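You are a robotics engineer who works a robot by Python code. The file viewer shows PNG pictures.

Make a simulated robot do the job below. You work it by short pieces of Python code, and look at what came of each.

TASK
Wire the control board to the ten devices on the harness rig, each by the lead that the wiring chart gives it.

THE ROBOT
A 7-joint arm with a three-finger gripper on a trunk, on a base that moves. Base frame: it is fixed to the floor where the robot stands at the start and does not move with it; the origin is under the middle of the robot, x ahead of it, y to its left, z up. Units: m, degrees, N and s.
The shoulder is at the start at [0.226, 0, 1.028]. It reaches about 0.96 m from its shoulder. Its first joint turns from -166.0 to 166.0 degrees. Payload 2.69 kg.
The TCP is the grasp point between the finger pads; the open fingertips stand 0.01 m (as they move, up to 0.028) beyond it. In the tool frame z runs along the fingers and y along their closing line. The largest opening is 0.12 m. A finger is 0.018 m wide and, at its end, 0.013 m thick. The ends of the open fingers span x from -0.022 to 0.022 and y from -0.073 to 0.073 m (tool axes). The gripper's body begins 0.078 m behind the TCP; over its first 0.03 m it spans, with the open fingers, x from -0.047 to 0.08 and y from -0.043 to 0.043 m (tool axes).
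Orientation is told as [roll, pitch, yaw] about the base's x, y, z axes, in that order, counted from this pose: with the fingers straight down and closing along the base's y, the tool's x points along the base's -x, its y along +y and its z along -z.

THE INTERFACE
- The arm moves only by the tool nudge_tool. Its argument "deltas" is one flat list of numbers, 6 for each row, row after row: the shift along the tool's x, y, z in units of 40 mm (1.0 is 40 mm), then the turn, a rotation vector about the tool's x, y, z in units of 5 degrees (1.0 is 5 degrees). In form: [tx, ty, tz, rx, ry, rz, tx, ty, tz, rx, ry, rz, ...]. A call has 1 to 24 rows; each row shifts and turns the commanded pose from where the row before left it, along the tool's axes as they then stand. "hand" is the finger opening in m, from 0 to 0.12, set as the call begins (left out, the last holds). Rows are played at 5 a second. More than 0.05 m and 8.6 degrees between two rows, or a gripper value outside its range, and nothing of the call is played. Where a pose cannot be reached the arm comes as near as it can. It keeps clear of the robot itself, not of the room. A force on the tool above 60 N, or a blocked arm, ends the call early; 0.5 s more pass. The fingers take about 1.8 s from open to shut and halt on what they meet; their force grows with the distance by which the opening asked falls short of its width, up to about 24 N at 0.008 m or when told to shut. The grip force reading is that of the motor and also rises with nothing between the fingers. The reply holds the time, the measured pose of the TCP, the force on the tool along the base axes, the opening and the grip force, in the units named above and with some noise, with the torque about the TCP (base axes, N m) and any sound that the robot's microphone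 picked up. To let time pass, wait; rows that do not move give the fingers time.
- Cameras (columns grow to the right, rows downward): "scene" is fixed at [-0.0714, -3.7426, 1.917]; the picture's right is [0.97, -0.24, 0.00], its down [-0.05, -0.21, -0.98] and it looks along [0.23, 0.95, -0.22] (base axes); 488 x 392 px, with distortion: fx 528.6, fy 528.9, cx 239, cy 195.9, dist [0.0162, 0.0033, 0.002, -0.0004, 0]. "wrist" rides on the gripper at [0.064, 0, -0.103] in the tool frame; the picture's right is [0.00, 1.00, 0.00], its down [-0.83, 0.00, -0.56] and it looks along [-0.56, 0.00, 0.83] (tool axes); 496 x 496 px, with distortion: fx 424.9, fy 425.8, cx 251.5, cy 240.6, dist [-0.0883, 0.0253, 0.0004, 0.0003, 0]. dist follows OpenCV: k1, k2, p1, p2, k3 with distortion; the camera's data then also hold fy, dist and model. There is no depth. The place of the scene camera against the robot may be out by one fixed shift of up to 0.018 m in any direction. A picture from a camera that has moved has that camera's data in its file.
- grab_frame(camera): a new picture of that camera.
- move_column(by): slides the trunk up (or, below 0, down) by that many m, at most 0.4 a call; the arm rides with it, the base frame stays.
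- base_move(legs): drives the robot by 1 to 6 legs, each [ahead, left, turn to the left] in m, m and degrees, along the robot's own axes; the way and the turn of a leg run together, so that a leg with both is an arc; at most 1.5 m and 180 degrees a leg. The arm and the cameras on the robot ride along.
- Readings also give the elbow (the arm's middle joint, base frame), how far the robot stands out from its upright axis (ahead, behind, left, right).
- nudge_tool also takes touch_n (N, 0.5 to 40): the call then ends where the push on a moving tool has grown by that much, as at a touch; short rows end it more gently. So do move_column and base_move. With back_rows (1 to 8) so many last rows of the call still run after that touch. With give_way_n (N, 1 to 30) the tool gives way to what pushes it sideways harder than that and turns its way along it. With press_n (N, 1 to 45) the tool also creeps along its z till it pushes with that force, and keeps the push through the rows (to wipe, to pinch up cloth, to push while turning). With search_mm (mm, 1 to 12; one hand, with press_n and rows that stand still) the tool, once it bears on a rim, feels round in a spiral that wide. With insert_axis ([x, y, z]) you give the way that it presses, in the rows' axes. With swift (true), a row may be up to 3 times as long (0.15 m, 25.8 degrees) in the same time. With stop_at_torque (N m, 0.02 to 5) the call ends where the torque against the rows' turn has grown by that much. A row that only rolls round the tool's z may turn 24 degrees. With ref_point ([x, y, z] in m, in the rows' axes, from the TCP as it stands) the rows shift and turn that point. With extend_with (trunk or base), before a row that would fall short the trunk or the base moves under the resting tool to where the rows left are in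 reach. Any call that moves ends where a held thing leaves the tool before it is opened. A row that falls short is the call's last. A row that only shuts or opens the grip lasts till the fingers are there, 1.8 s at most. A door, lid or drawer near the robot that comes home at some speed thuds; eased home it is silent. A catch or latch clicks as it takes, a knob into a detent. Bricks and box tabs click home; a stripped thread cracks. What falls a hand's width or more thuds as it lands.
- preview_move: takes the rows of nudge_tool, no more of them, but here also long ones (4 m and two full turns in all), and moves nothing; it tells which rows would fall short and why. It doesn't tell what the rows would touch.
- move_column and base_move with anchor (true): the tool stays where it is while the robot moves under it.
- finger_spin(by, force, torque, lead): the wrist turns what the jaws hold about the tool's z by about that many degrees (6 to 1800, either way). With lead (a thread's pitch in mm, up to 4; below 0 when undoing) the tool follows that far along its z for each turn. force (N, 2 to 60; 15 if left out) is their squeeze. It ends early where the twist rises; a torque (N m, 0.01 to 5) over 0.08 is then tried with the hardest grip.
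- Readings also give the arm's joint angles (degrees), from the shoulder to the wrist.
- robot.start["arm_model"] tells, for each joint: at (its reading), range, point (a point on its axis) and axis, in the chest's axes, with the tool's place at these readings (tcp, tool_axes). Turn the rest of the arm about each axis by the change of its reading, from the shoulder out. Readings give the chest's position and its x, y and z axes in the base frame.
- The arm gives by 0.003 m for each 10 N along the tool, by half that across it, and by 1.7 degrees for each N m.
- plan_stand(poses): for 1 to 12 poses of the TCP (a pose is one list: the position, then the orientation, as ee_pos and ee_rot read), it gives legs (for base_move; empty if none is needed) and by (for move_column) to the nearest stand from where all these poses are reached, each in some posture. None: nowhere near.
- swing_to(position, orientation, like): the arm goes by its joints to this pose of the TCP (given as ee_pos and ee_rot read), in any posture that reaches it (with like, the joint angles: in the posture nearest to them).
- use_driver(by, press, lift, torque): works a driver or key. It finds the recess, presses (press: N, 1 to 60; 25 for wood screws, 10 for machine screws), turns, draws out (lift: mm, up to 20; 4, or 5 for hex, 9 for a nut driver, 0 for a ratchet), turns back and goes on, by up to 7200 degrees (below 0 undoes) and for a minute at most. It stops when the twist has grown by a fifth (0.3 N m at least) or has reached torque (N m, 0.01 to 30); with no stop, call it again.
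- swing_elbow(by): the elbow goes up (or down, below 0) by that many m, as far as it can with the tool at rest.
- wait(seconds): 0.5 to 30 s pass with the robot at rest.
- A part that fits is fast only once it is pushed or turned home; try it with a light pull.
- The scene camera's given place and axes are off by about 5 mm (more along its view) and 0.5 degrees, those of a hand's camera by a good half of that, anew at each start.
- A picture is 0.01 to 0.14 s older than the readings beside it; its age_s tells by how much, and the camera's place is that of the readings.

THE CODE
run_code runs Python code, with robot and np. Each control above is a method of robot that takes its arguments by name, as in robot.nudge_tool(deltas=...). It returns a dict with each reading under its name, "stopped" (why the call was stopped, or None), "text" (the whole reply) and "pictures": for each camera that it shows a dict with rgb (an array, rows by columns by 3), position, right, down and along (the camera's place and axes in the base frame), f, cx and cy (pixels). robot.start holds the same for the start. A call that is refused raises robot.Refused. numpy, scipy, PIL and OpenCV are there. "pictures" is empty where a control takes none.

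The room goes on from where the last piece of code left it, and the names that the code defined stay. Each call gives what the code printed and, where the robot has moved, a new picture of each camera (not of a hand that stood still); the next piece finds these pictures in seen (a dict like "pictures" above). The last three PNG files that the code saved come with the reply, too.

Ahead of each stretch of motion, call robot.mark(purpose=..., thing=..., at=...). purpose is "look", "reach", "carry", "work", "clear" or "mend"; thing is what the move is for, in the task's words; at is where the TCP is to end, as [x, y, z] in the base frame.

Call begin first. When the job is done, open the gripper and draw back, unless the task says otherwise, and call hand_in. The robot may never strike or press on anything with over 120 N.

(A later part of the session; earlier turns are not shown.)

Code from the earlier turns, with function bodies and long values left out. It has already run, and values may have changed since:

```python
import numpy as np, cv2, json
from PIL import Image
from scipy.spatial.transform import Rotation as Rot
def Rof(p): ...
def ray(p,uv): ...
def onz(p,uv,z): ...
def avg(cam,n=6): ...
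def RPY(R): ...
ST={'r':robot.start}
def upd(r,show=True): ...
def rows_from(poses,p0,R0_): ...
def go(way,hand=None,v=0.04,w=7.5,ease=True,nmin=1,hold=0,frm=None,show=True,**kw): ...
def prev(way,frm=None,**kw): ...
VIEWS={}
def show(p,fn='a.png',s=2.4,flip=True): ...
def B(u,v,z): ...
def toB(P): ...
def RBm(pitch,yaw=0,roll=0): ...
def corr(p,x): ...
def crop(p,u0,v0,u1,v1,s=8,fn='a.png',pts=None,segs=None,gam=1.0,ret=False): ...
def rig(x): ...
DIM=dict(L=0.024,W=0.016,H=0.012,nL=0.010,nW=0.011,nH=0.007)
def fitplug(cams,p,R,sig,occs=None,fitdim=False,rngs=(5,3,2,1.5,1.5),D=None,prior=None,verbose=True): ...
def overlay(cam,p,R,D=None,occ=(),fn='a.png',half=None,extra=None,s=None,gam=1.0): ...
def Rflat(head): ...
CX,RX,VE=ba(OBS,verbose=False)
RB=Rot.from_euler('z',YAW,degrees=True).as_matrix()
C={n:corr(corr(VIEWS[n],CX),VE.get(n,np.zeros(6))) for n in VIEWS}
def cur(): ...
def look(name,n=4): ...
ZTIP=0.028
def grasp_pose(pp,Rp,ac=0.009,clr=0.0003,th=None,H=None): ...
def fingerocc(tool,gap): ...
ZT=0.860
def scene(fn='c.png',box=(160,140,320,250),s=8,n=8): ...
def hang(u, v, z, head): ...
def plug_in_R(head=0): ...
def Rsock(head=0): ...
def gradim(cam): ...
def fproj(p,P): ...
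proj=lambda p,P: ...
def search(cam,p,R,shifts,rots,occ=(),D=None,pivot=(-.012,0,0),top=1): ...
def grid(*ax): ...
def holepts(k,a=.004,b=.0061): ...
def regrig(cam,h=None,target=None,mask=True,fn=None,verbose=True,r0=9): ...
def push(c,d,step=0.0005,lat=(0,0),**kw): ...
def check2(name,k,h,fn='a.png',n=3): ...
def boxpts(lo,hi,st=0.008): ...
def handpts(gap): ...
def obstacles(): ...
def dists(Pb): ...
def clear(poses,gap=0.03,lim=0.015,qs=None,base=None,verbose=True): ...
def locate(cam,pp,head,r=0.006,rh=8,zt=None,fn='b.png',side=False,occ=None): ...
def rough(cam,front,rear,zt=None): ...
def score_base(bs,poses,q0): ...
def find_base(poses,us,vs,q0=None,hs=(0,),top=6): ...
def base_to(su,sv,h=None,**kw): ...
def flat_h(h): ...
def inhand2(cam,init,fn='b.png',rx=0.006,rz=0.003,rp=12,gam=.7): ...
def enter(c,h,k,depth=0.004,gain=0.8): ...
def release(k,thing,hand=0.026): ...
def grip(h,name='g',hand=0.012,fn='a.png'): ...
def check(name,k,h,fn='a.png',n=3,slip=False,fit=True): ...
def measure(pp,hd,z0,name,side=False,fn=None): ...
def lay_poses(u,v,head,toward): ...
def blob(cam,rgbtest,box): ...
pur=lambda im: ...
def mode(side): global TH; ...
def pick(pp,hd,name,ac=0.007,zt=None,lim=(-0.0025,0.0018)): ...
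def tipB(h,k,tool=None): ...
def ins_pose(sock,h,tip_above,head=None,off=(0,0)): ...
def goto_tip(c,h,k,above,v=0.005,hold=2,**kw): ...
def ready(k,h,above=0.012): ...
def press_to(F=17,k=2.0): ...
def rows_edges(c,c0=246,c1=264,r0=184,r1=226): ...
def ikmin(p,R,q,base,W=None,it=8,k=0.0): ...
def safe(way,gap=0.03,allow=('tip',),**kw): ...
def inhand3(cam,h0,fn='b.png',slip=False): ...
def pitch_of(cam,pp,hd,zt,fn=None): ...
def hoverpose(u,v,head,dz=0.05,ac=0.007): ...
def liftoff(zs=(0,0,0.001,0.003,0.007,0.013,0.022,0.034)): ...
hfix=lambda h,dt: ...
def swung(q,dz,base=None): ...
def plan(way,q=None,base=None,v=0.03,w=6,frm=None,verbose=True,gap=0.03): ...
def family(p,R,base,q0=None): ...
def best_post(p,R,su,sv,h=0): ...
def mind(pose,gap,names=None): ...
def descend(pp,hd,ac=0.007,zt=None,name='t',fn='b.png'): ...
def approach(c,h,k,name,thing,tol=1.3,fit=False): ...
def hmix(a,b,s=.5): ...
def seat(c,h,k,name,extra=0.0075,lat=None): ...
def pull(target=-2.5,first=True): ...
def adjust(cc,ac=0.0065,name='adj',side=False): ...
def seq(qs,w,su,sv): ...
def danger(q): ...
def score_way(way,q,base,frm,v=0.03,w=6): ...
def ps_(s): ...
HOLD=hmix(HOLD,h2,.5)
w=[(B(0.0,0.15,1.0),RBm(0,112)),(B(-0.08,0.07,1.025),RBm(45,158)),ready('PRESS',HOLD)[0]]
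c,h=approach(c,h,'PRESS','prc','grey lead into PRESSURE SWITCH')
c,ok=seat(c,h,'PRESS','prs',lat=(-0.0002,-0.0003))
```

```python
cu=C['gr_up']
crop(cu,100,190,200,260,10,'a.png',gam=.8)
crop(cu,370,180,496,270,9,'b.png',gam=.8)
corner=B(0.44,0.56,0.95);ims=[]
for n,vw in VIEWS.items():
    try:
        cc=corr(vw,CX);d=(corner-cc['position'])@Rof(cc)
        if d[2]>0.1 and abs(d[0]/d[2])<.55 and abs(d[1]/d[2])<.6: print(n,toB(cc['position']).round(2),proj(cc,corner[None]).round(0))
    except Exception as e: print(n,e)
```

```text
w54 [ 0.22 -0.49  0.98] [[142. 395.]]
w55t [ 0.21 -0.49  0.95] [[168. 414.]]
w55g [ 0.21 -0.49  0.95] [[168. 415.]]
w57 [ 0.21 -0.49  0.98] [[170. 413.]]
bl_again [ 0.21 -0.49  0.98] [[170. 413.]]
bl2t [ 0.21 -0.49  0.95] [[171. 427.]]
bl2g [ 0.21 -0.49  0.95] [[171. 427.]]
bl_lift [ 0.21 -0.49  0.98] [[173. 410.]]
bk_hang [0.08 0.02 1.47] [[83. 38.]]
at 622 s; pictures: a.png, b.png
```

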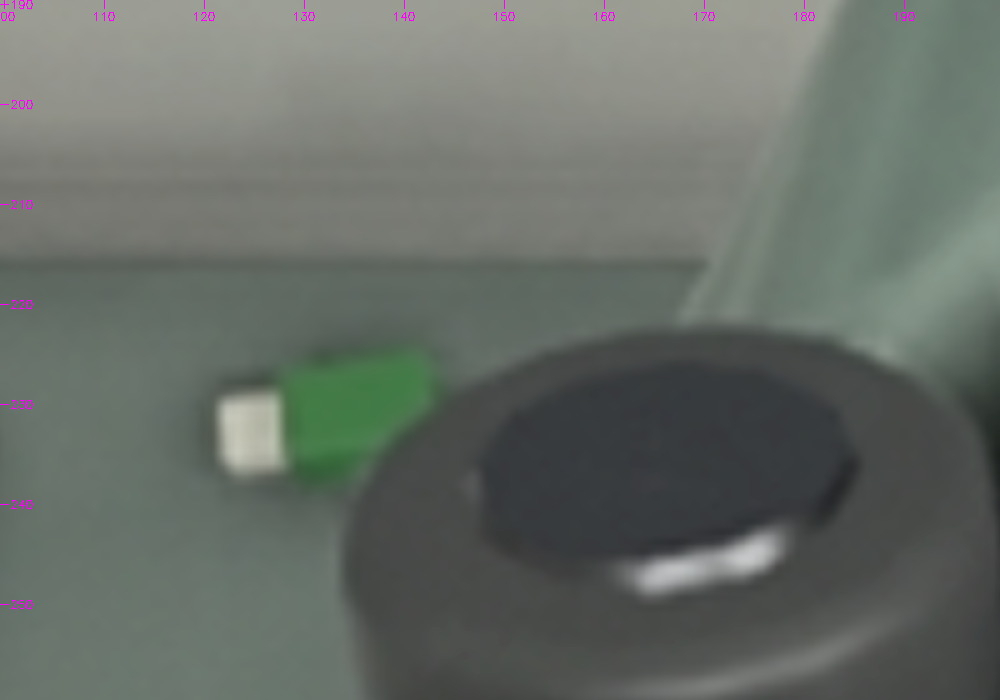

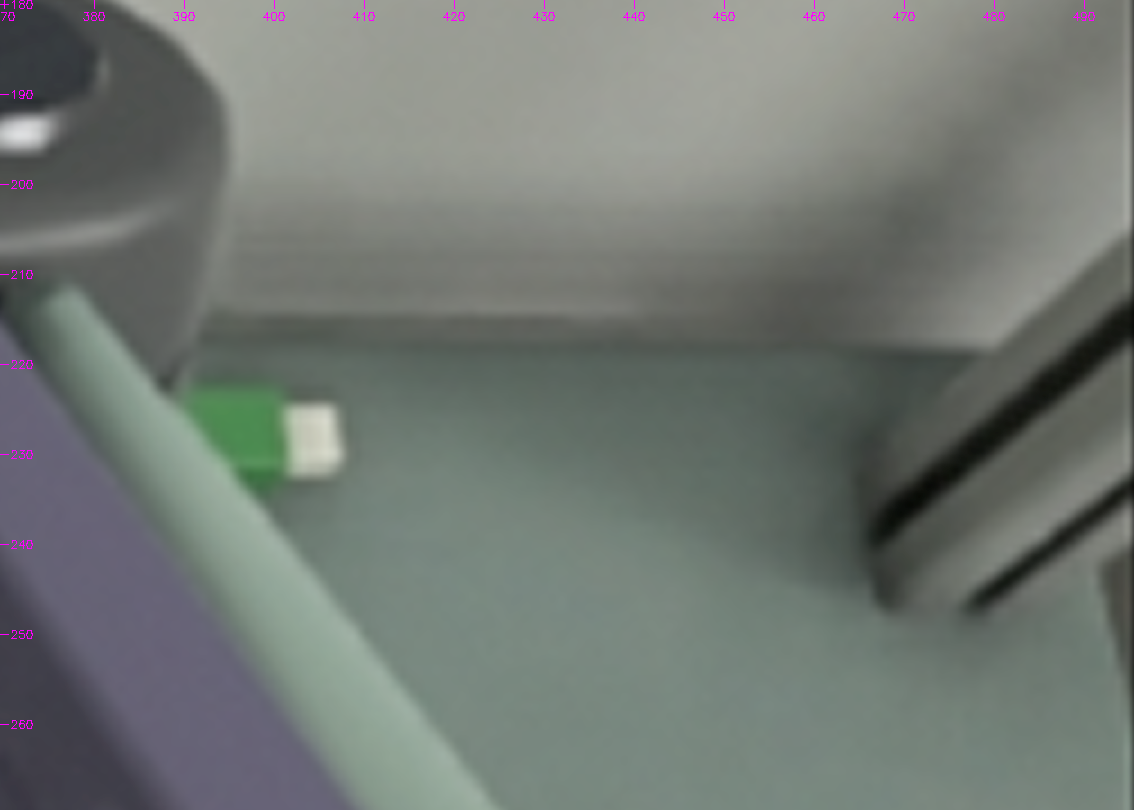

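```python
print('edge',toB(onz(cu,[(110,216),(400,217),(470,218.5)],0.86)))
print('right nose',toB(onz(cu,[(401.5,228),(407,228)],0.868)),'left',toB(onz(cu,[(128,232),(142,229)],0.87)))
print('post',toB(onz(cu,[(467,246),(466,228)],0.86)))
a=crop(corr(VIEWS['bl_lift'],CX),60,300,260,496,5,None,ret=True,gam=.8)
b=crop(corr(VIEWS['bk_hang'],CX),0,0,200,196,5,None,ret=True,gam=.8)
Image.fromarray(np.hstack([a,b])).save('a.png')
crop(C['gr_L0'],230,0,380,120,7,'b.png',gam=.7)
crop(C['grl'],290,180,496,450,4,'c.png',gam=.8)
```

```text
edge [[ 0.4308 -0.2096  0.86  ]
 [ 0.433  -0.6895  0.86  ]
 [ 0.4318 -0.8102  0.86  ]]
right nose [[ 0.4094 -0.6862  0.868 ]
 [ 0.4095 -0.6953  0.868 ]] left [[ 0.3979 -0.2462  0.87  ]
 [ 0.4033 -0.2682  0.87  ]]
post [[ 0.382  -0.7951  0.86  ]
 [ 0.4142 -0.7997  0.86  ]]
at 622 s; pictures: a.png, b.png, c.png
```

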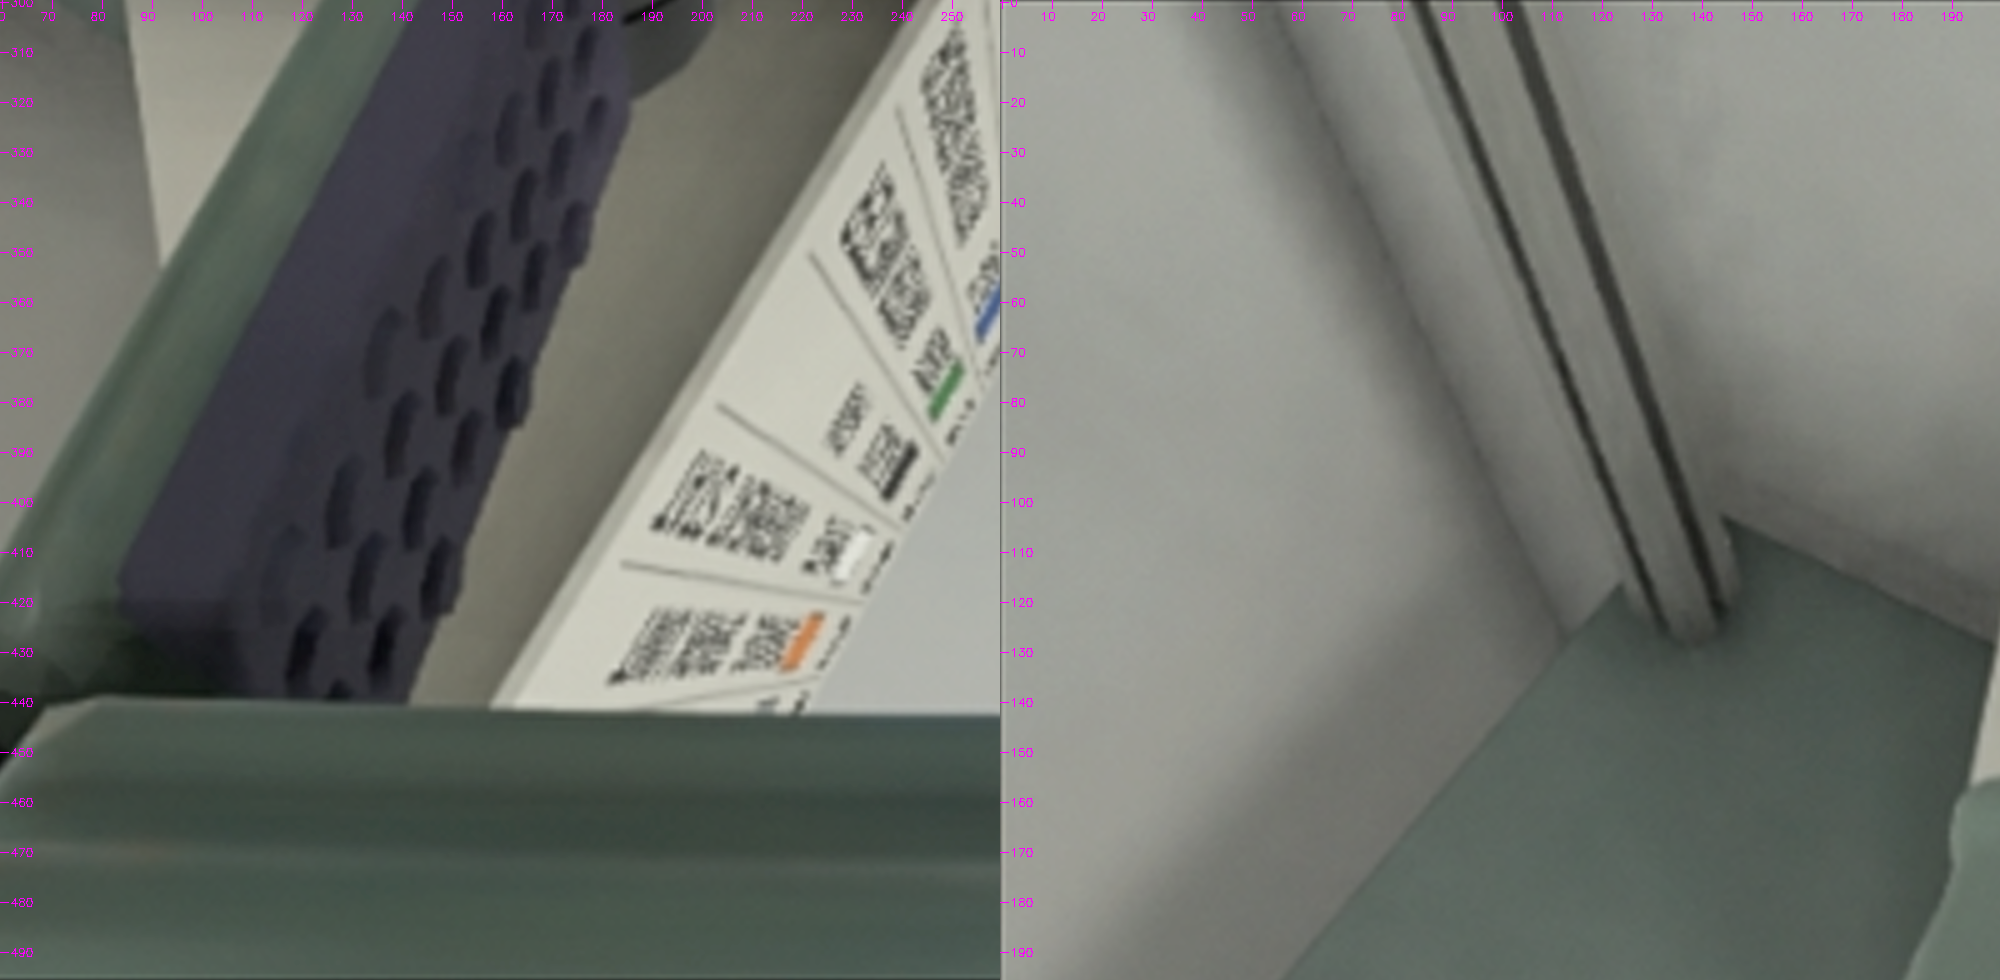

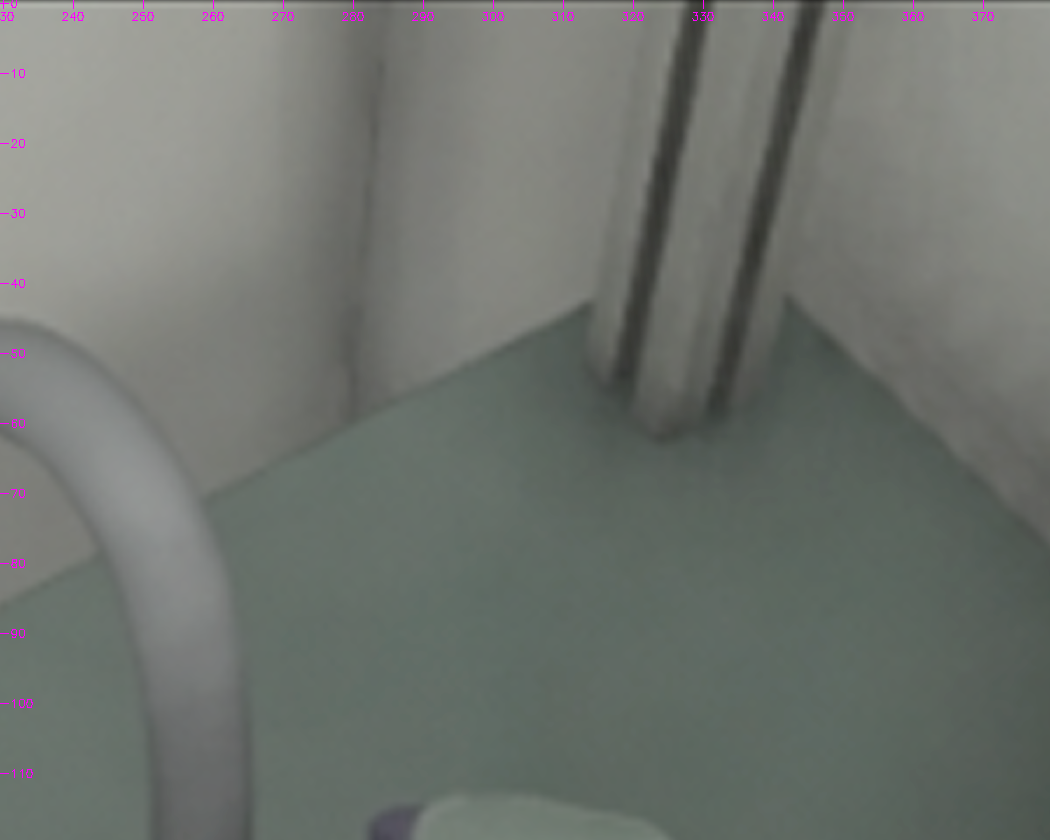

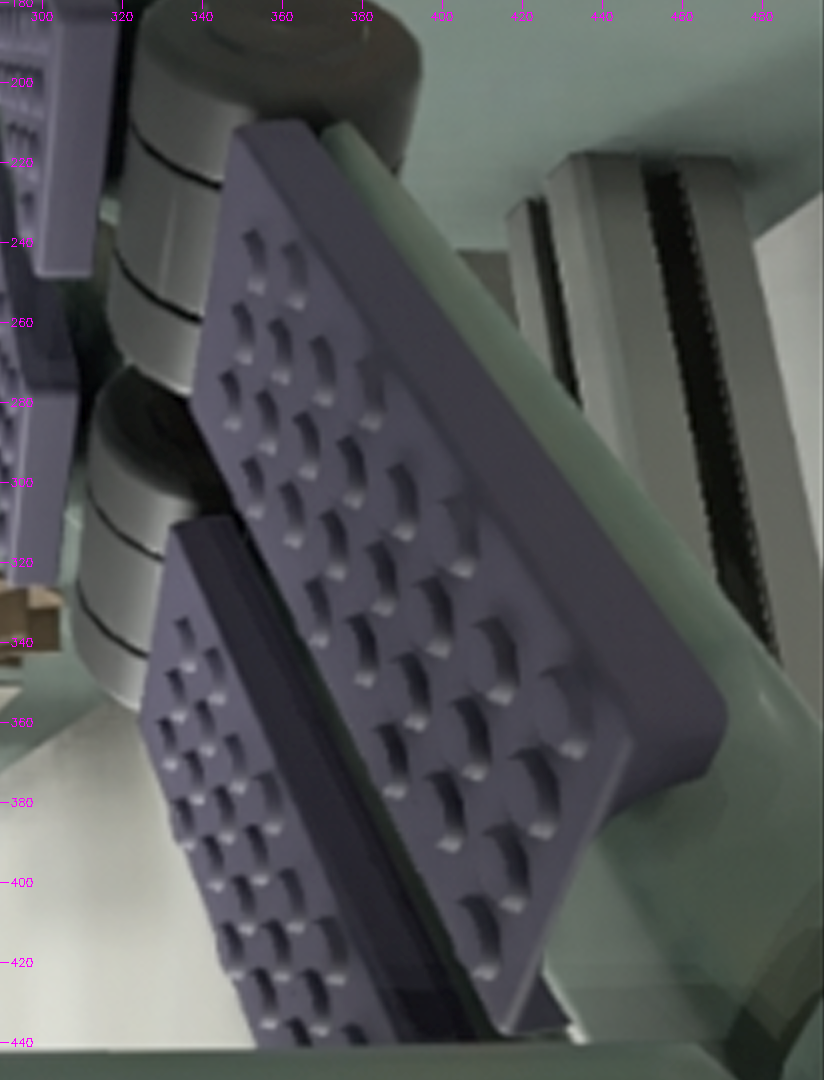

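```python
def line2(cam,pts):
    o=toB(cam['position'])[:2];out=[]
    for p_ in pts:
        d=RB.T@np.ravel(ray(cam,np.array([p_],float)));out.append(np.degrees(np.arctan2(d[1],d[0])))
    return o,np.array(out)
l1=line2(corr(VIEWS['bk_hang'],CX),[(67,35),(84,70),(97,98),(112,126)]);l2=line2(C['gr_L0'],[(284.3,5),(282,33),(280,58)])
print(l1,l2)
def inter(l1,l2):
    a,b=np.radians(l1[1].mean()),np.radians(l2[1].mean());M=np.array([[np.cos(a),-np.cos(b)],[np.sin(a),-np.sin(b)]]);t=np.linalg.solve(M,l2[0]-l1[0]);return l1[0]+t[0]*np.array([np.cos(a),np.sin(a)])
print('corner',inter(l1,l2))
sc=avg('scene',16)
crop(sc,215,110,250,200,12,'a.png',pts=proj(sc,np.array([B(u,v,z) for u,v in [(0.44,0.56),(0.38,0.43),(0.38,0.47)] for z in (1.0,1.2,1.45)])))
crop(sc,170,230,270,340,10,'b.png',gam=.6)
```

```text
(array([0.0752, 0.0172]), array([58.0986, 58.0028, 58.0147, 57.6955])) (array([0.0017, 0.0825]), array([49.7638, 49.725 , 49.6753]))
corner [0.4395 0.599 ]
at 622 s; pictures: a.png, b.png
```

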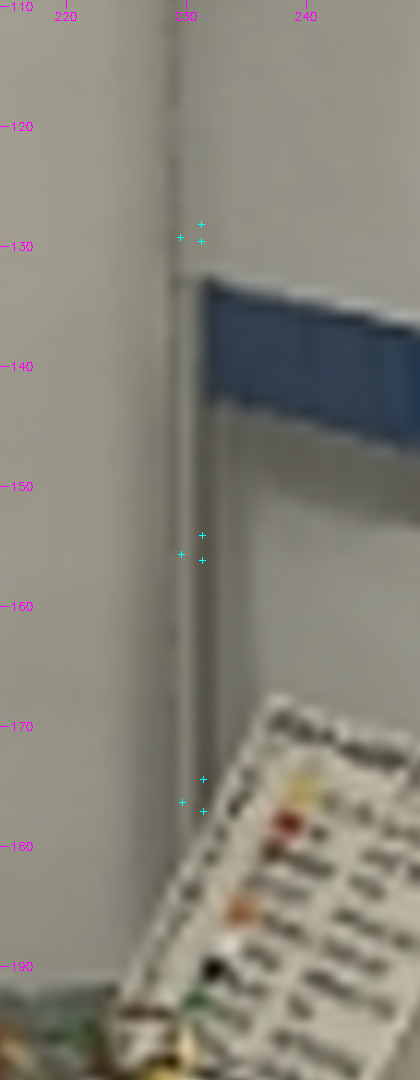

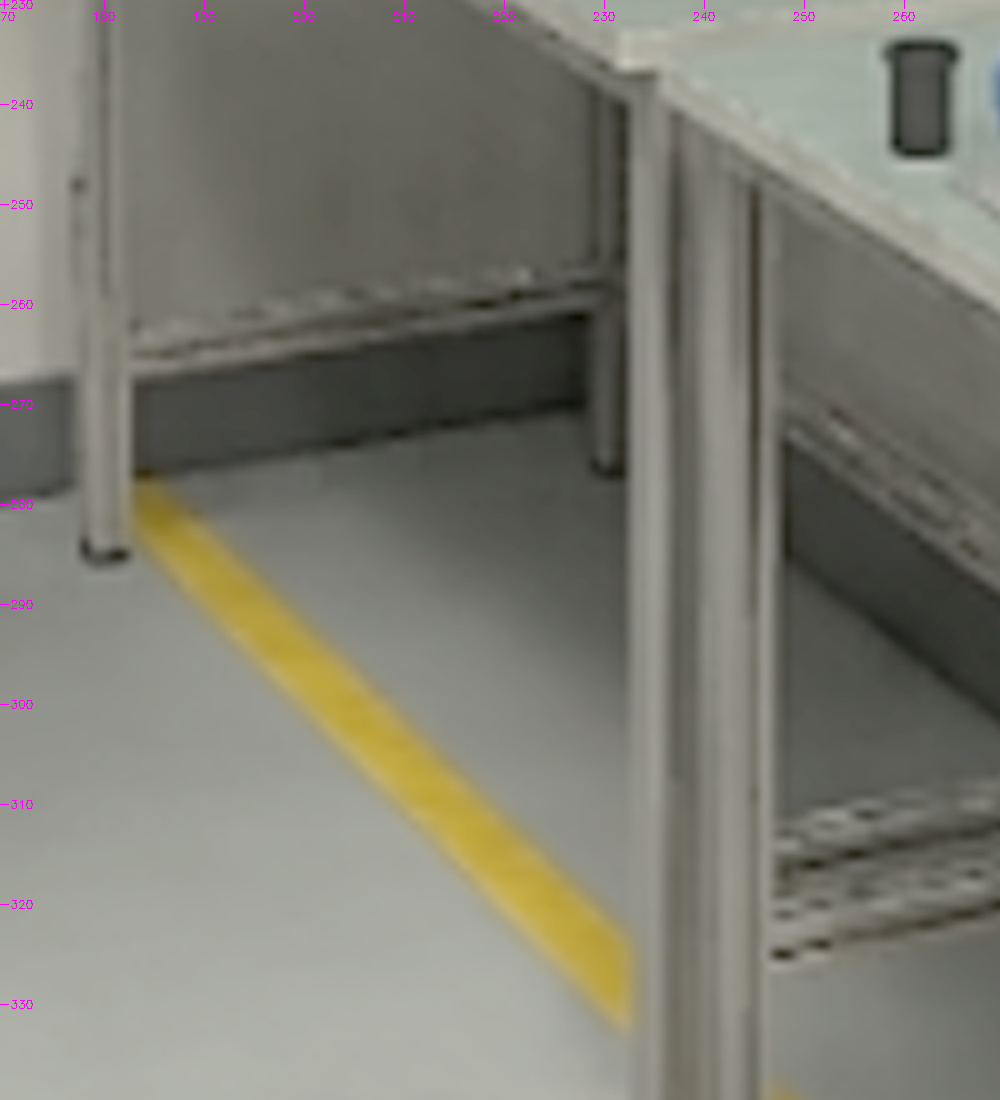

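```python
def rolled(pp,hd,rho,ac=0.0071,e=0.001,gap=0.025,dz=0):
    Rp=Rflat(hd);pp=np.array([pp[0],pp[1],ZT+DIM['H']/2]);G,Rt=grasp_pose(pp,Rp,ac=ac,clr=0,th=33)
    Q=Rot.from_rotvec(Rp[:,0]*np.radians(rho)).as_matrix()
    if (RB.T@Q@[0,0,1])[0]>0: Q=Q.T
    G=pp+Q@(G-pp);Rt=Q@Rt;G=G-Rt[:,1]*e;g=gap/2
    low=min((G+Rt@np.array(x))[2] for x in ([.022,g,ZTIP],[.009,-g-.013,ZTIP]))
    return G+Q@np.array([0,0,1.])*((ZT-low)/Q[2,2])+[0,0,dz],Rt
def wallgap(pose,gap):
    nm,hp=handpts(gap);g=gap/2
    kn=boxpts([-.022,g,-.03],[.022,g+.022,-.002],.004);keep=nm!='finger'
    out={n:round((0.44-toB(pose[0]+hp[nm==n]@pose[1].T)[:,0].max())*1e3) for n in set(nm)};out['knuckle']=round((0.44-toB(pose[0]+kn@pose[1].T)[:,0].max())*1e3);return out
pg=B(0.409,-0.686,0.8665)
for rho in (12,16,20,24):
    x=rolled(pg,-87,rho);print(rho,toB(x[0]),RPY(x[1]).round(1),wallgap(x,0.025))
x=rolled(pg,-87,20);xh=rolled(pg,-87,20,dz=0.04);y=hoverpose(0.33,-0.72,-80,0)
for su,sv in [(-0.33,-0.56),(-0.35,-0.56),(-0.35,-0.50),(-0.37,-0.54),(-0.39,-0.54)]:
    print(su,sv,[(round(b[0],1),None if b[1] is None else b[1].round(0)) for b in (best_post(*k,su,sv) for k in (x,xh,y))])
scene(box=(170,165,270,225),s=11)
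```

```text
12 [ 0.4011 -0.6618  0.8931] [ 14.2 -32.2 -83.2] {np.str_('tip'): 7, np.str_('camera'): 32, np.str_('palm'): 11, np.str_('finger'): -1, np.str_('wrist'): 18, np.str_('back'): 29, 'knuckle': 4}
16 [ 0.3987 -0.6619  0.8943] [ 18.9 -31.6 -85.6] {np.str_('tip'): 7, np.str_('camera'): 37, np.str_('palm'): 17, np.str_('finger'): 2, np.str_('wrist'): 28, np.str_('back'): 38, 'knuckle': 6}
20 [ 0.3962 -0.662   0.8954] [ 23.5 -30.8 -88. ] {np.str_('tip'): 8, np.str_('camera'): 42, np.str_('palm'): 24, np.str_('finger'): 6, np.str_('wrist'): 38, np.str_('back'): 47, 'knuckle': 9}
24 [ 0.3934 -0.6622  0.8963] [ 28.  -29.8 -90.3] {np.str_('tip'): 9, np.str_('camera'): 47, np.str_('palm'): 31, np.str_('finger'): 10, np.str_('wrist'): 49, np.str_('back'): 56, 'knuckle': 12}
-0.33 -0.56 [(25, array([ -33.,   97.,   93.,   62.,   60.,   59., -110.])), (25, array([ -32.,   97.,   86.,   60.,   65.,   65., -112.])), (25, array([ -34.,   97.,   90.,   68.,   58.,   69., -130.]))]
-0.35 -0.56 [(np.float64(24.8), array([ -29.,   99.,   98.,   54.,   53.,   59., -104.])), (25, array([ -28.,   97.,   86.,   52.,   65.,   67., -108.])), (np.float64(24.6), array([ -30.,   96.,   90.,   61.,   58.,   71., -127.]))]
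-0.35 -0.5 [(np.float64(24.7), array([ -23.,   97.,   94.,   53.,   61.,   59., -111.])), (25, array([ -23.,   97.,   86.,   51.,   67.,   65., -113.])), (np.float64(24.8), array([ -24.,   97.,   91.,   60.,   59.,   69., -132.]))]
-0.37 -0.54 [(25, array([ -22.,   98.,   98.,   44.,   53.,   61., -102.])), (25, array([ -21.,   96.,   85.,   42.,   65.,   68., -105.])), (25, array([ -24.,   99.,   95.,   53.,   52.,   71., -124.]))]
-0.39 -0.54 [(np.float64(24.8), array([-14.,  99., 108.,  30.,  40.,  64., -94.])), (np.float64(23.2), array([-13.,  95.,  77.,  25.,  72.,  74., -98.])), (25, array([ -19.,   98.,   95.,   43.,   52.,   74., -120.]))]
at 622 s; pictures: c.png
```

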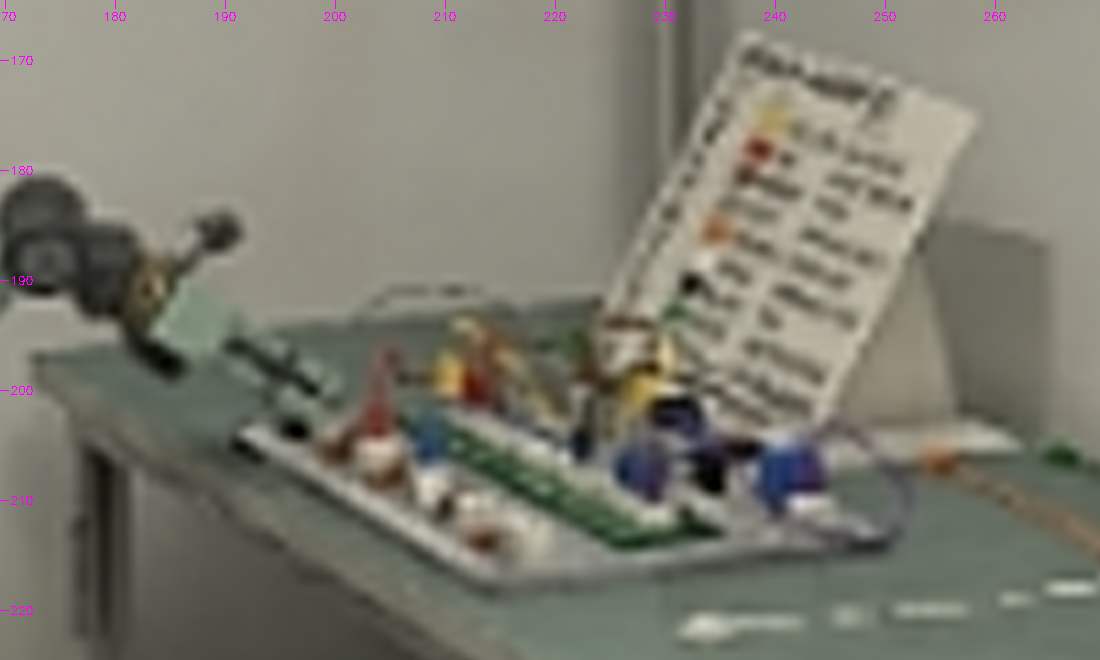

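```python
p,R=cur();back=(p-R[:,2]*0.022+np.array([0,0,0.04]),R)
release('PRESS','grey lead at PRESSURE SWITCH',hand=0.023)
TH=33;xh=rolled(B(0.399,-0.686,0.8665),-87,20,dz=0.045)
robot.mark(purpose='reach',thing='green lead',at=list(xh[0]))
w1=[back,(B(-0.13,-0.02,1.05),RBm(52,180)),(B(-0.03,-0.02,1.08),RBm(45,180))]
ps_(score_way(w1,ST['r']['joint angles'],ST['r']['robot x, y, heading'],cur()))
if safe(w1,gap=0.023):
    r=go(w1,v=0.03)
    if not r['stopped']:
        base_to(-0.36,-0.55)
        q0=ST['r']['joint angles'];base=ST['r']['robot x, y, heading'];print(toB(cur()[0]))
        for a,ra in [((0.30,-0.48,1.05),(30,195)),((0.28,-0.50,1.04),(20,205)),((0.30,-0.44,1.05),(32,190))]:
            w2=[(B(*a),RBm(*ra)),(B(0.35,-0.64,0.99),RBm(-14,246,14)),xh]
            ps_(score_way(w2,q0,base,cur()));print(prev(w2)[:80]);plan(w2,gap=0.025)
```

```text
t 622.8 p [0.634, 0.5353, 0.9256] r [0.4, 56.3, -168.1] F [-0.3, 0.2, -0.4] gap 0.0233 gf 0.0 q [-110.4, 67.1, 74.4, 141.2, 117.5, 66.1, -26.1] stop None ['mean force: [-0.1, -0.38, -0.16]', "joints allow a turn about the tool's z of: [170.0, -170.0]", 'stops so far: 1']
  danger -18.0 margin 5.5 err 0.000 rows 9 [-83.  95.  59. 111.  96.  78. -30.] worst [-83.  95.]
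plan: err 0.000 margin 6 elbow z 0.90 elbow by body z 1.08 [-83.  95.  59. 111.  96.  78. -30.] rows 9 near {('plug PRESS', 'tip'): (2.3, 0)}
t 625.1 p [0.7364, 0.5542, 1.0799] r [-0.3, 45.2, -168.5] F [-0.2, -1.0, -0.6] gap 0.0233 gf 0.0 q [-83.9, 94.9, 58.8, 111.1, 96.1, 77.7, -29.6] stop None ["joints allow a turn about the tool's z of: [200.0, -140.0]", 'stops so far: 1']
t 628.3 p [0.9999, 0.2727, 1.0798] r [-0.2, 45.4, -168.5] F [0.0, -0.4, 0.2] gap 0.0233 gf 0.0 q [-84.0, 94.9, 58.8, 111.2, 96.2, 77.5, -29.7] stop None ['stops so far: 1']
shoulder [-0.3496 -0.5595  1.028 ]
[ 0.1698 -0.3472  1.0811]
  danger -13.5 margin 17.1 err 0.000 rows 23 [ -28.   89.   69.   56.   82.   74. -113.] worst [-73. 101.]
every row is in reach
plan: err 0.000 margin 17 elbow z 1.03 elbow by body z 1.12 [ -28.   89.   69.   56.   82.   74. -113.] rows 23 near {}
  danger -12.0 margin 15.1 err 0.000 rows 21 [ -29.   90.   71.   56.   80.   73. -113.] worst [-71. 103.]
every row is in reach
plan: err 0.000 margin 15 elbow z 1.04 elbow by body z 1.12 [ -29.   90.   71.   56.   80.   73. -113.] rows 21 near {}
  danger -14.2 margin 19.1 err 0.000 rows 23 [ -28.   89.   69.   56.   82.   74. -113.] worst [-72. 100.]
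every row is in reach
plan: err 0.000 margin 19 elbow z 1.03 elbow by body z 1.12 [ -28.   89.   69.   56.   82.   74. -113.] rows 23 near {}
at 628 s; pictures: scene, wrist
```

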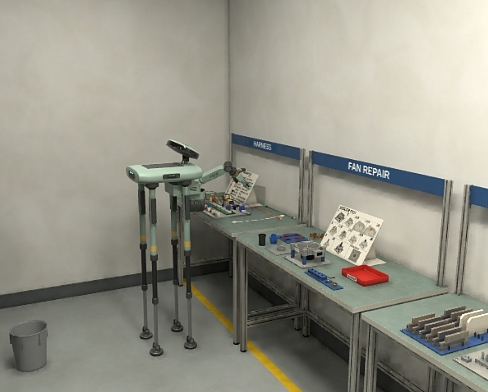

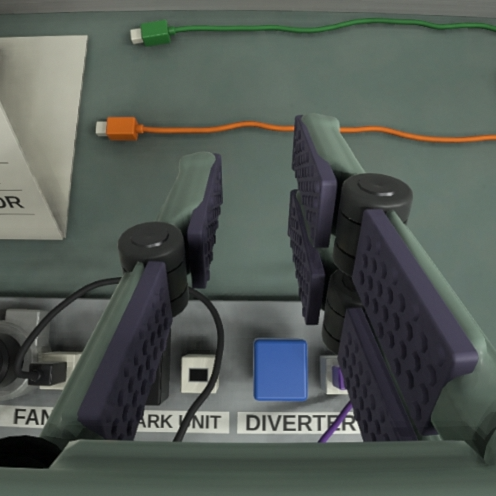

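```python
cv_=look('gn_way',3)
print('green left',toB(onz(cv_,[(141,34),(170,30)],0.87)),'orange left',toB(onz(cv_,[(108,128),(137,128)],0.87)),'edge',toB(onz(cv_,[(60,10),(250,8),(480,15)],0.86)))
w2=[(B(0.28,-0.50,1.04),RBm(20,205)),(B(0.35,-0.64,0.99),RBm(-14,246,14)),xh]
r=go(w2,hand=0.026,v=0.035,w=7,hold=1)
cam=look('gn0',3);show(cam,flip=False)
```

```text
green left [[ 0.395  -0.2456  0.87  ]
 [ 0.399  -0.2715  0.87  ]] orange left [[ 0.303  -0.2243  0.87  ]
 [ 0.3029 -0.2491  0.87  ]] edge [[ 0.4312 -0.1621  0.86  ]
 [ 0.4314 -0.3429  0.86  ]
 [ 0.4315 -0.5631  0.86  ]]
t 632.9 p [1.2755, 0.0097, 0.9396] r [23.3, -30.7, -87.9] F [-0.6, 0.3, 0.5] gap 0.0257 gf 0.1 q [-28.3, 90.5, 72.1, 54.9, 79.2, 73.1, -112.1] stop None ["joints allow a turn about the tool's z of: [280.0, -60.0]", 'stops so far: 1']
at 633 s; pictures: scene, wrist, a.png
```

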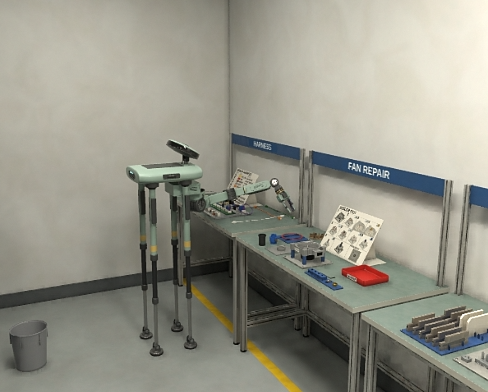

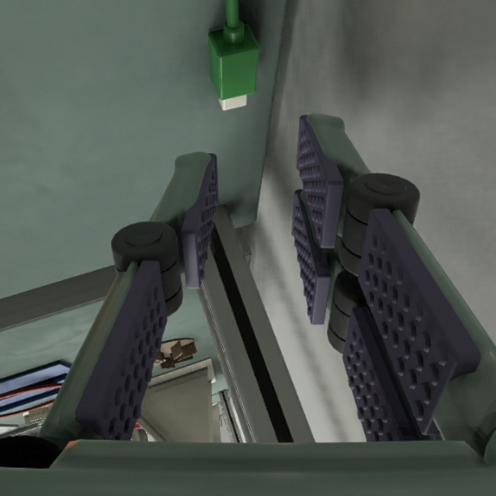

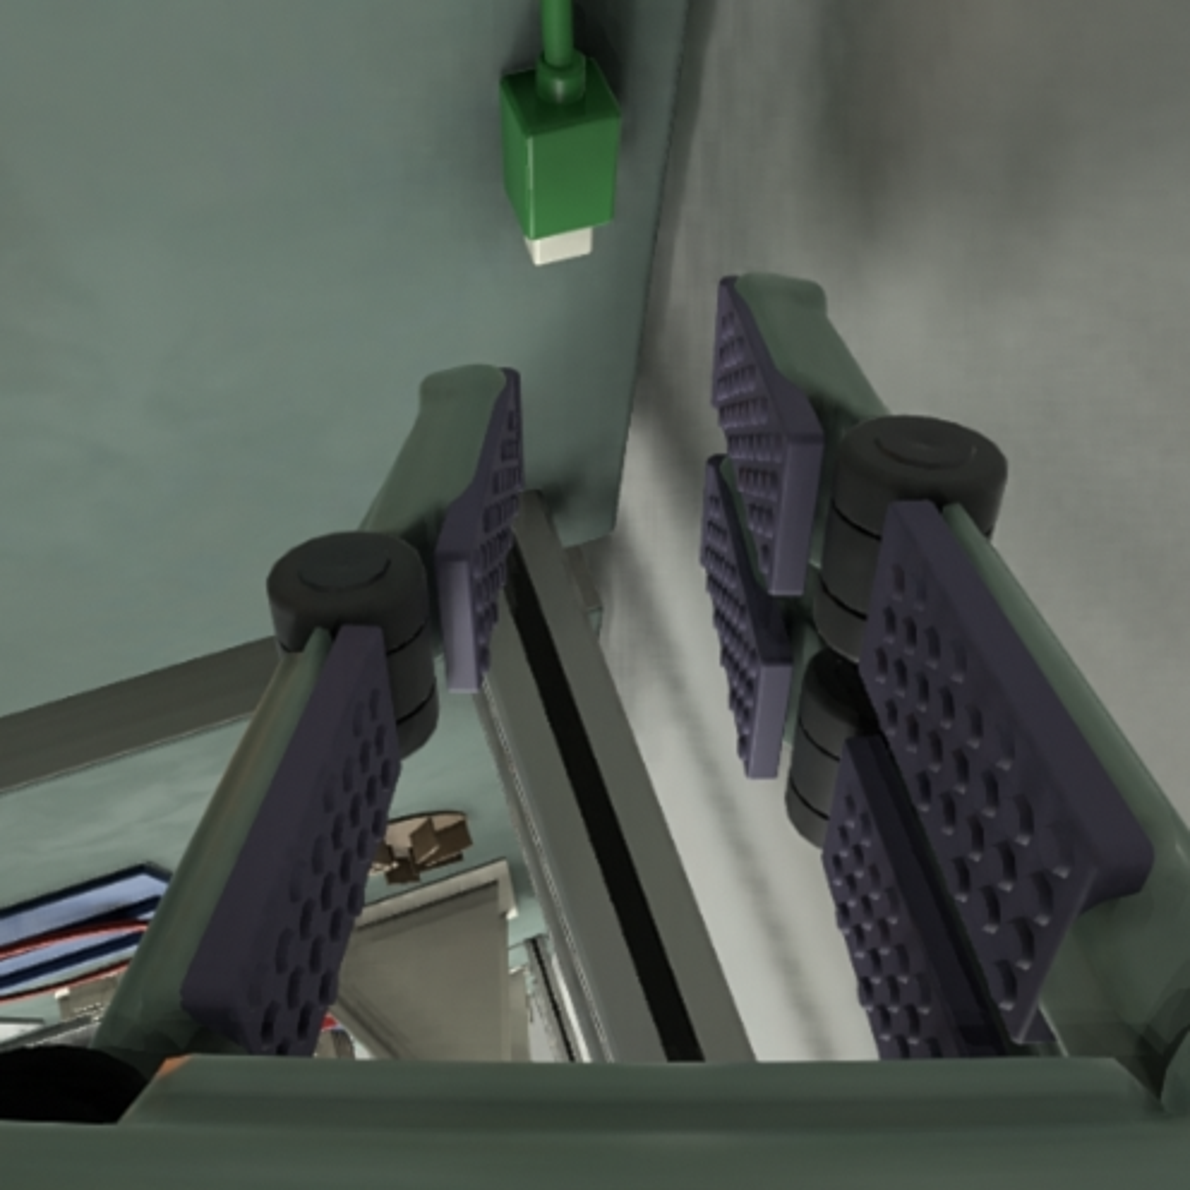

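```python
pp,hd=rough(cam,(237,95),(239,53));print(toB(pp),hd)
pp,hd=locate(cam,pp,hd,r=0.006,rh=10)
print('edge',toB(onz(cam,[(286,5),(273,100),(257,218)],0.86)))
for dh in (0,3):
    x=rolled(pp,hd+dh,20,gap=0.0257,e=0.0015);print(toB(x[0]),wallgap(x,0.0257))
print(wallgap(cur(),0.0257))
```

```text
[ 0.4068 -0.6837  0.871 ] -90.29155348643619
search score 0.486 [-1.1636 -0.8181  0.    ] (0, 0, np.float64(0.5))
fit n 147 rms 0.26 d [-0.04  0.05  0.02] [-0.  -0.   0.3] sd [0.14 0.06 0.1 ] [0.1 0.1 0.3] {}
plug at [ 0.4062 -0.6824  0.8666] heading -89.5
edge [[ 0.4287 -0.6546  0.86  ]
 [ 0.4291 -0.705   0.86  ]
 [ 0.4302 -0.827   0.86  ]]
[ 0.3939 -0.658   0.8955] {np.str_('tip'): 10, np.str_('camera'): 39, np.str_('palm'): 23, np.str_('finger'): 7, np.str_('wrist'): 35, np.str_('back'): 48, 'knuckle': 10}
[ 0.3926 -0.6586  0.8955] {np.str_('tip'): 11, np.str_('camera'): 46, np.str_('palm'): 28, np.str_('finger'): 10, np.str_('wrist'): 43, np.str_('back'): 50, 'knuckle': 12}
{np.str_('tip'): 15, np.str_('camera'): 50, np.str_('palm'): 31, np.str_('finger'): 14, np.str_('wrist'): 46, np.str_('back'): 54, 'knuckle': 16}
at 633 s; pictures: b.png
```

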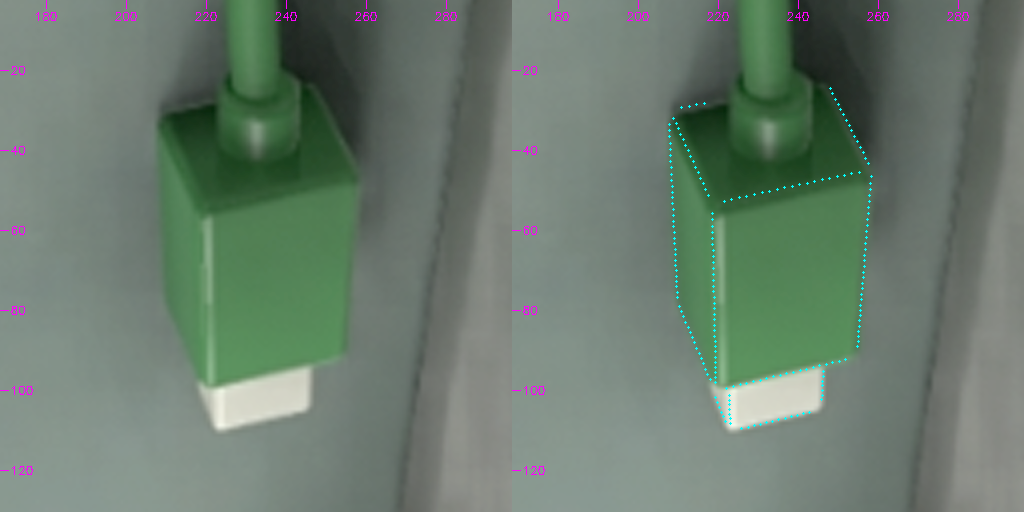

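```python
G,Rt=rolled(pp,hd+1,20,gap=0.0257,e=0.001)
robot.mark(purpose='reach',thing='green lead',at=list(G))
n=Rot.from_rotvec(Rflat(hd)[:,0]*np.radians(20)).as_matrix()@[0,0,1.]
if (RB.T@n)[0]>0: n=Rot.from_rotvec(-Rflat(hd)[:,0]*np.radians(20)).as_matrix()@[0,0,1.]
p,R=cur();rv=Rot.from_matrix(R.T@Rt).as_rotvec()
ds=[.041,.035,.029,.023,.018,.013,.009,.006,.004,.002,.001,0,-.001,-.002,-.003,-.004]
d0=(p-G)@n;off=p-G-n*d0;ps=[]
for i,d in enumerate(ds):
    s=min(1,(i+1)/4);ps.append((G+n*d+off*(1-s),R@Rot.from_rotvec(rv*s).as_matrix()))
print(d0,off)
r=upd(robot.nudge_tool(deltas=rows_from(ps,p,R),touch_n=3))
p,R=cur();print('rel goal',RB.T@(p-G)*1e3,[toB(p+R@np.array(x)) for x in ([.022,.013,ZTIP],[.009,-.026,ZTIP],[.009,-.013,ZTIP])])
cam=look('gn1',3);pp1,hd1=locate(cam,pp,hd,r=0.004,rh=4)
print('plug centre in tool',R.T@(pp1-Rflat(hd1)[:,0]*0.012-p)*1e3)
```

```text
0.042813629162003104 [0.0092 0.0016 0.0034]
t 636.9 p [1.2816, 0.0085, 0.8948] r [23.3, -30.7, -89.4] F [0.6, -0.1, 0.2] gap 0.0257 gf 0.1 q [-27.4, 87.1, 73.4, 53.5, 79.7, 70.9, -108.2] stop stopped in row 16: the force on the tool changed by as much as was asked; the commanded pose now lies on the row's line, as far along as the tool got ["joints allow a turn about the tool's z of: [280.0, -60.0]", 'stops so far: 1', "stopped in row 16: the force on the tool changed by as much as was asked; the commanded pose now lies on the row's line, as far along as the tool got"]
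rel goal [ 0.0207 -3.5273 -1.6203] [array([ 0.4182, -0.6577,  0.865 ]), array([ 0.3794, -0.6697,  0.8583]), array([ 0.3916, -0.6694,  0.8628])]
search score 0.488 [-0.7 -0.4  0. ] (0, 0, np.float64(0.5))
fit n 139 rms 0.26 d [ 0.09 -0.05 -0.02] [0.  0.  0.1] sd [0.19 0.06 0.1 ] [0.1 0.1 0.3] {}
plug at [ 0.4059 -0.6818  0.8665] heading -88.9
plug centre in tool [ 8.9388  1.4334 29.495 ]
at 637 s; pictures: scene, wrist, b.png
```

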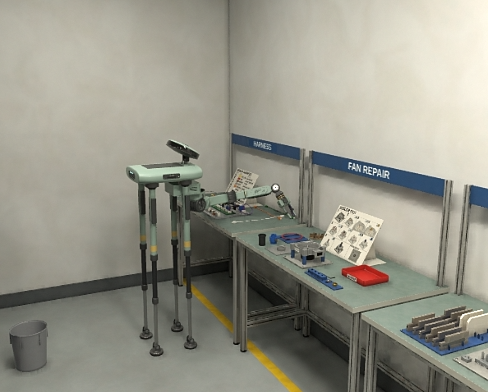

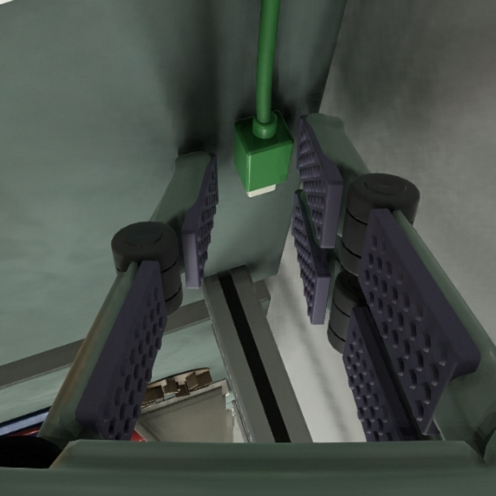

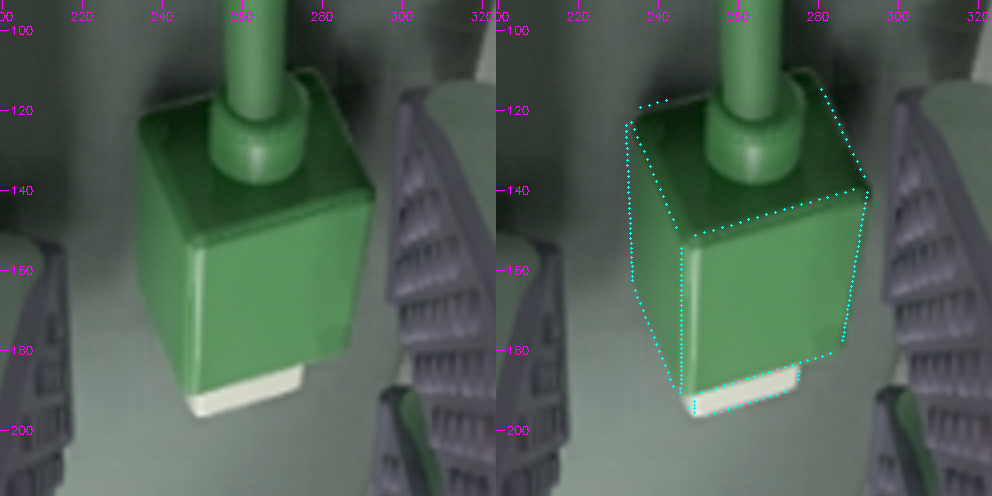

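```python
r=upd(robot.nudge_tool(deltas=[0]*6,hand=0.0125))
cam=look('gn2',3);p,R=cam['tool'];occ=fingerocc(cam['tool'],cam['gap'])
Rp=Rflat(hd1);p0=pp1-R[:,1]*0.0014
pq,Rq=search(cam,p0,Rp,grid([0],np.arange(-.002,.0021,.0004),np.arange(-.001,.0031,.0004)),[(a,0,0) for a in np.arange(-24,24.1,2)],occ)
pq,Rq,_=fitplug([cam],pq,Rq,[.002,.002,.002,.1,.05,.05],occs=[occ],rngs=(2.5,1.5,1.2))
overlay(cam,pq,Rq,occ=occ,fn='b.png',gam=.7)
print(toB(pq),'rot from flat',np.degrees(Rot.from_matrix(Rp.T@Rq).as_rotvec()),'y of plug in tool',R.T@Rq[:,1])
```

```text
t 637.6 p [1.2815, 0.0096, 0.8939] r [23.4, -30.7, -89.5] F [0.1, 0.3, 1.0] gap 0.018 gf 14.3 q [-27.5, 87.0, 73.4, 53.3, 79.7, 70.9, -108.0] stop None ['mean force: [0.52, 0.07, 0.92]', "joints allow a turn about the tool's z of: [280.0, -60.0]", 'stops so far: 1']
search score 0.484 [ 0.  -2.   0.2] (np.float64(0.0), 0, 0)
fit n 128 rms 0.25 d [ 0.43  0.23 -0.16] [-1.  -0.1 -1.8] sd [0.62 0.17 0.37] [0.6 0.3 0.4] {}
[ 0.4024 -0.6823  0.8661] rot from flat [-1.0415 -0.0639 -1.832 ] y of plug in tool [0.1639 0.9325 0.322 ]
at 638 s; pictures: scene, wrist, b.png
```

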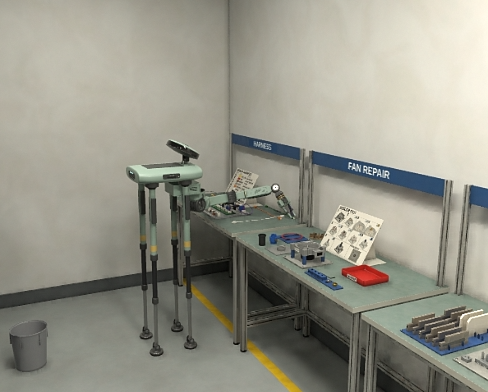

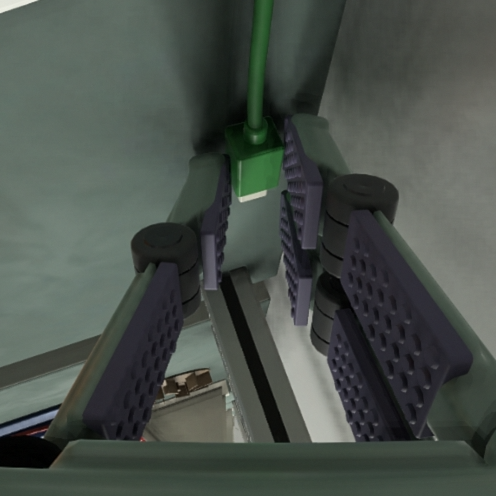

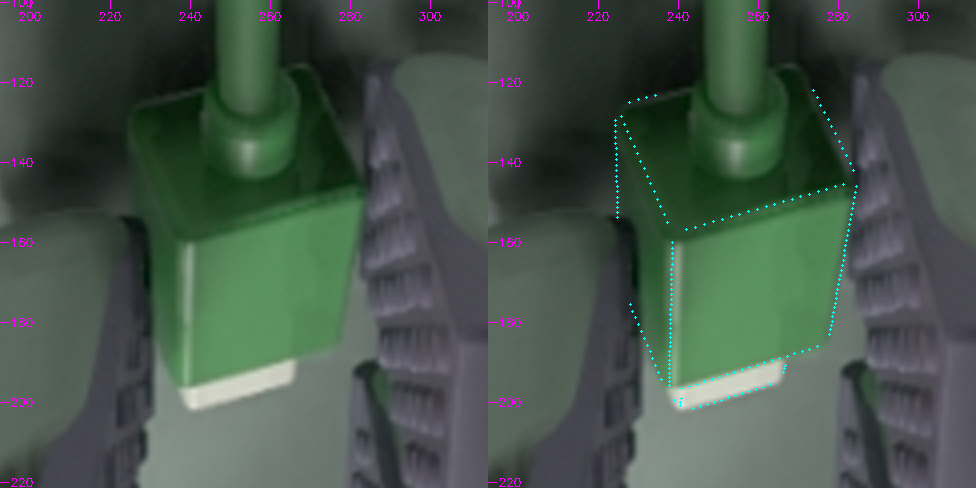

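```python
p,R=cur();hq=(R.T@(pq-p),R.T@Rq)
Rn=Rflat(-83)@hq[1].T;pn=B(0.332,-0.715,toB(pq)[2])-Rn@hq[0]
robot.mark(purpose='carry',thing='green lead away from the wall',at=list(pn))
w=[(p+RB@[-0.004,0,0.02],R),((p+pn)/2+[0,0,0.036],Rn),(pn+[0,0,0.022],Rn),(pn+[0,0,0.004],Rn)]
print(prev(w))
r=go(w,v=0.014,w=4,hold=1)
cam=look('gn3',2)
p,R=cur();ps=[(np.array([pn[0],pn[1],p[2]-d]),Rn) for d in np.arange(.001,.0085,.001)]
r=upd(robot.nudge_tool(deltas=rows_from(ps,p,R),touch_n=3))
cam2=look('gn4',2)
Image.fromarray(np.hstack([crop(x,205,90,305,220,5,None,ret=True,gam=.65) for x in (C['gn2'],cam,cam2)])).save('a.png')
print(toB(cur()[0]+cur()[1]@hq[0]))
```

```text
every row is in reach
t 640.0 p [1.2161, -0.0393, 0.8967] r [24.6, -30.6, -82.9] F [0.0, 0.2, -0.4] gap 0.0176 gf 12.6 q [-38.9, 87.2, 78.5, 83.8, 88.4, 63.0, -135.9] stop None ["joints allow a turn about the tool's z of: [300.0, -30.0]", 'stops so far: 1']
t 641.7 p [1.2157, -0.037, 0.8946] r [24.8, -30.1, -82.4] F [0.0, 0.5, 0.5] gap 0.0176 gf 12.6 q [-39.3, 87.4, 79.0, 84.6, 89.1, 62.7, -136.8] stop stopped in row 6: the force on the tool changed by as much as was asked; the commanded pose now lies on the row's line, as far along as the tool got ["joints allow a turn about the tool's z of: [300.0, -30.0]", 'stops so far: 1', "stopped in row 6: the force on the tool changed by as much as was asked; the commanded pose now lies on the row's line, as far along as the tool got"]
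[ 0.3314 -0.7151  0.8674]
at 642 s; pictures: scene, wrist, a.png
```

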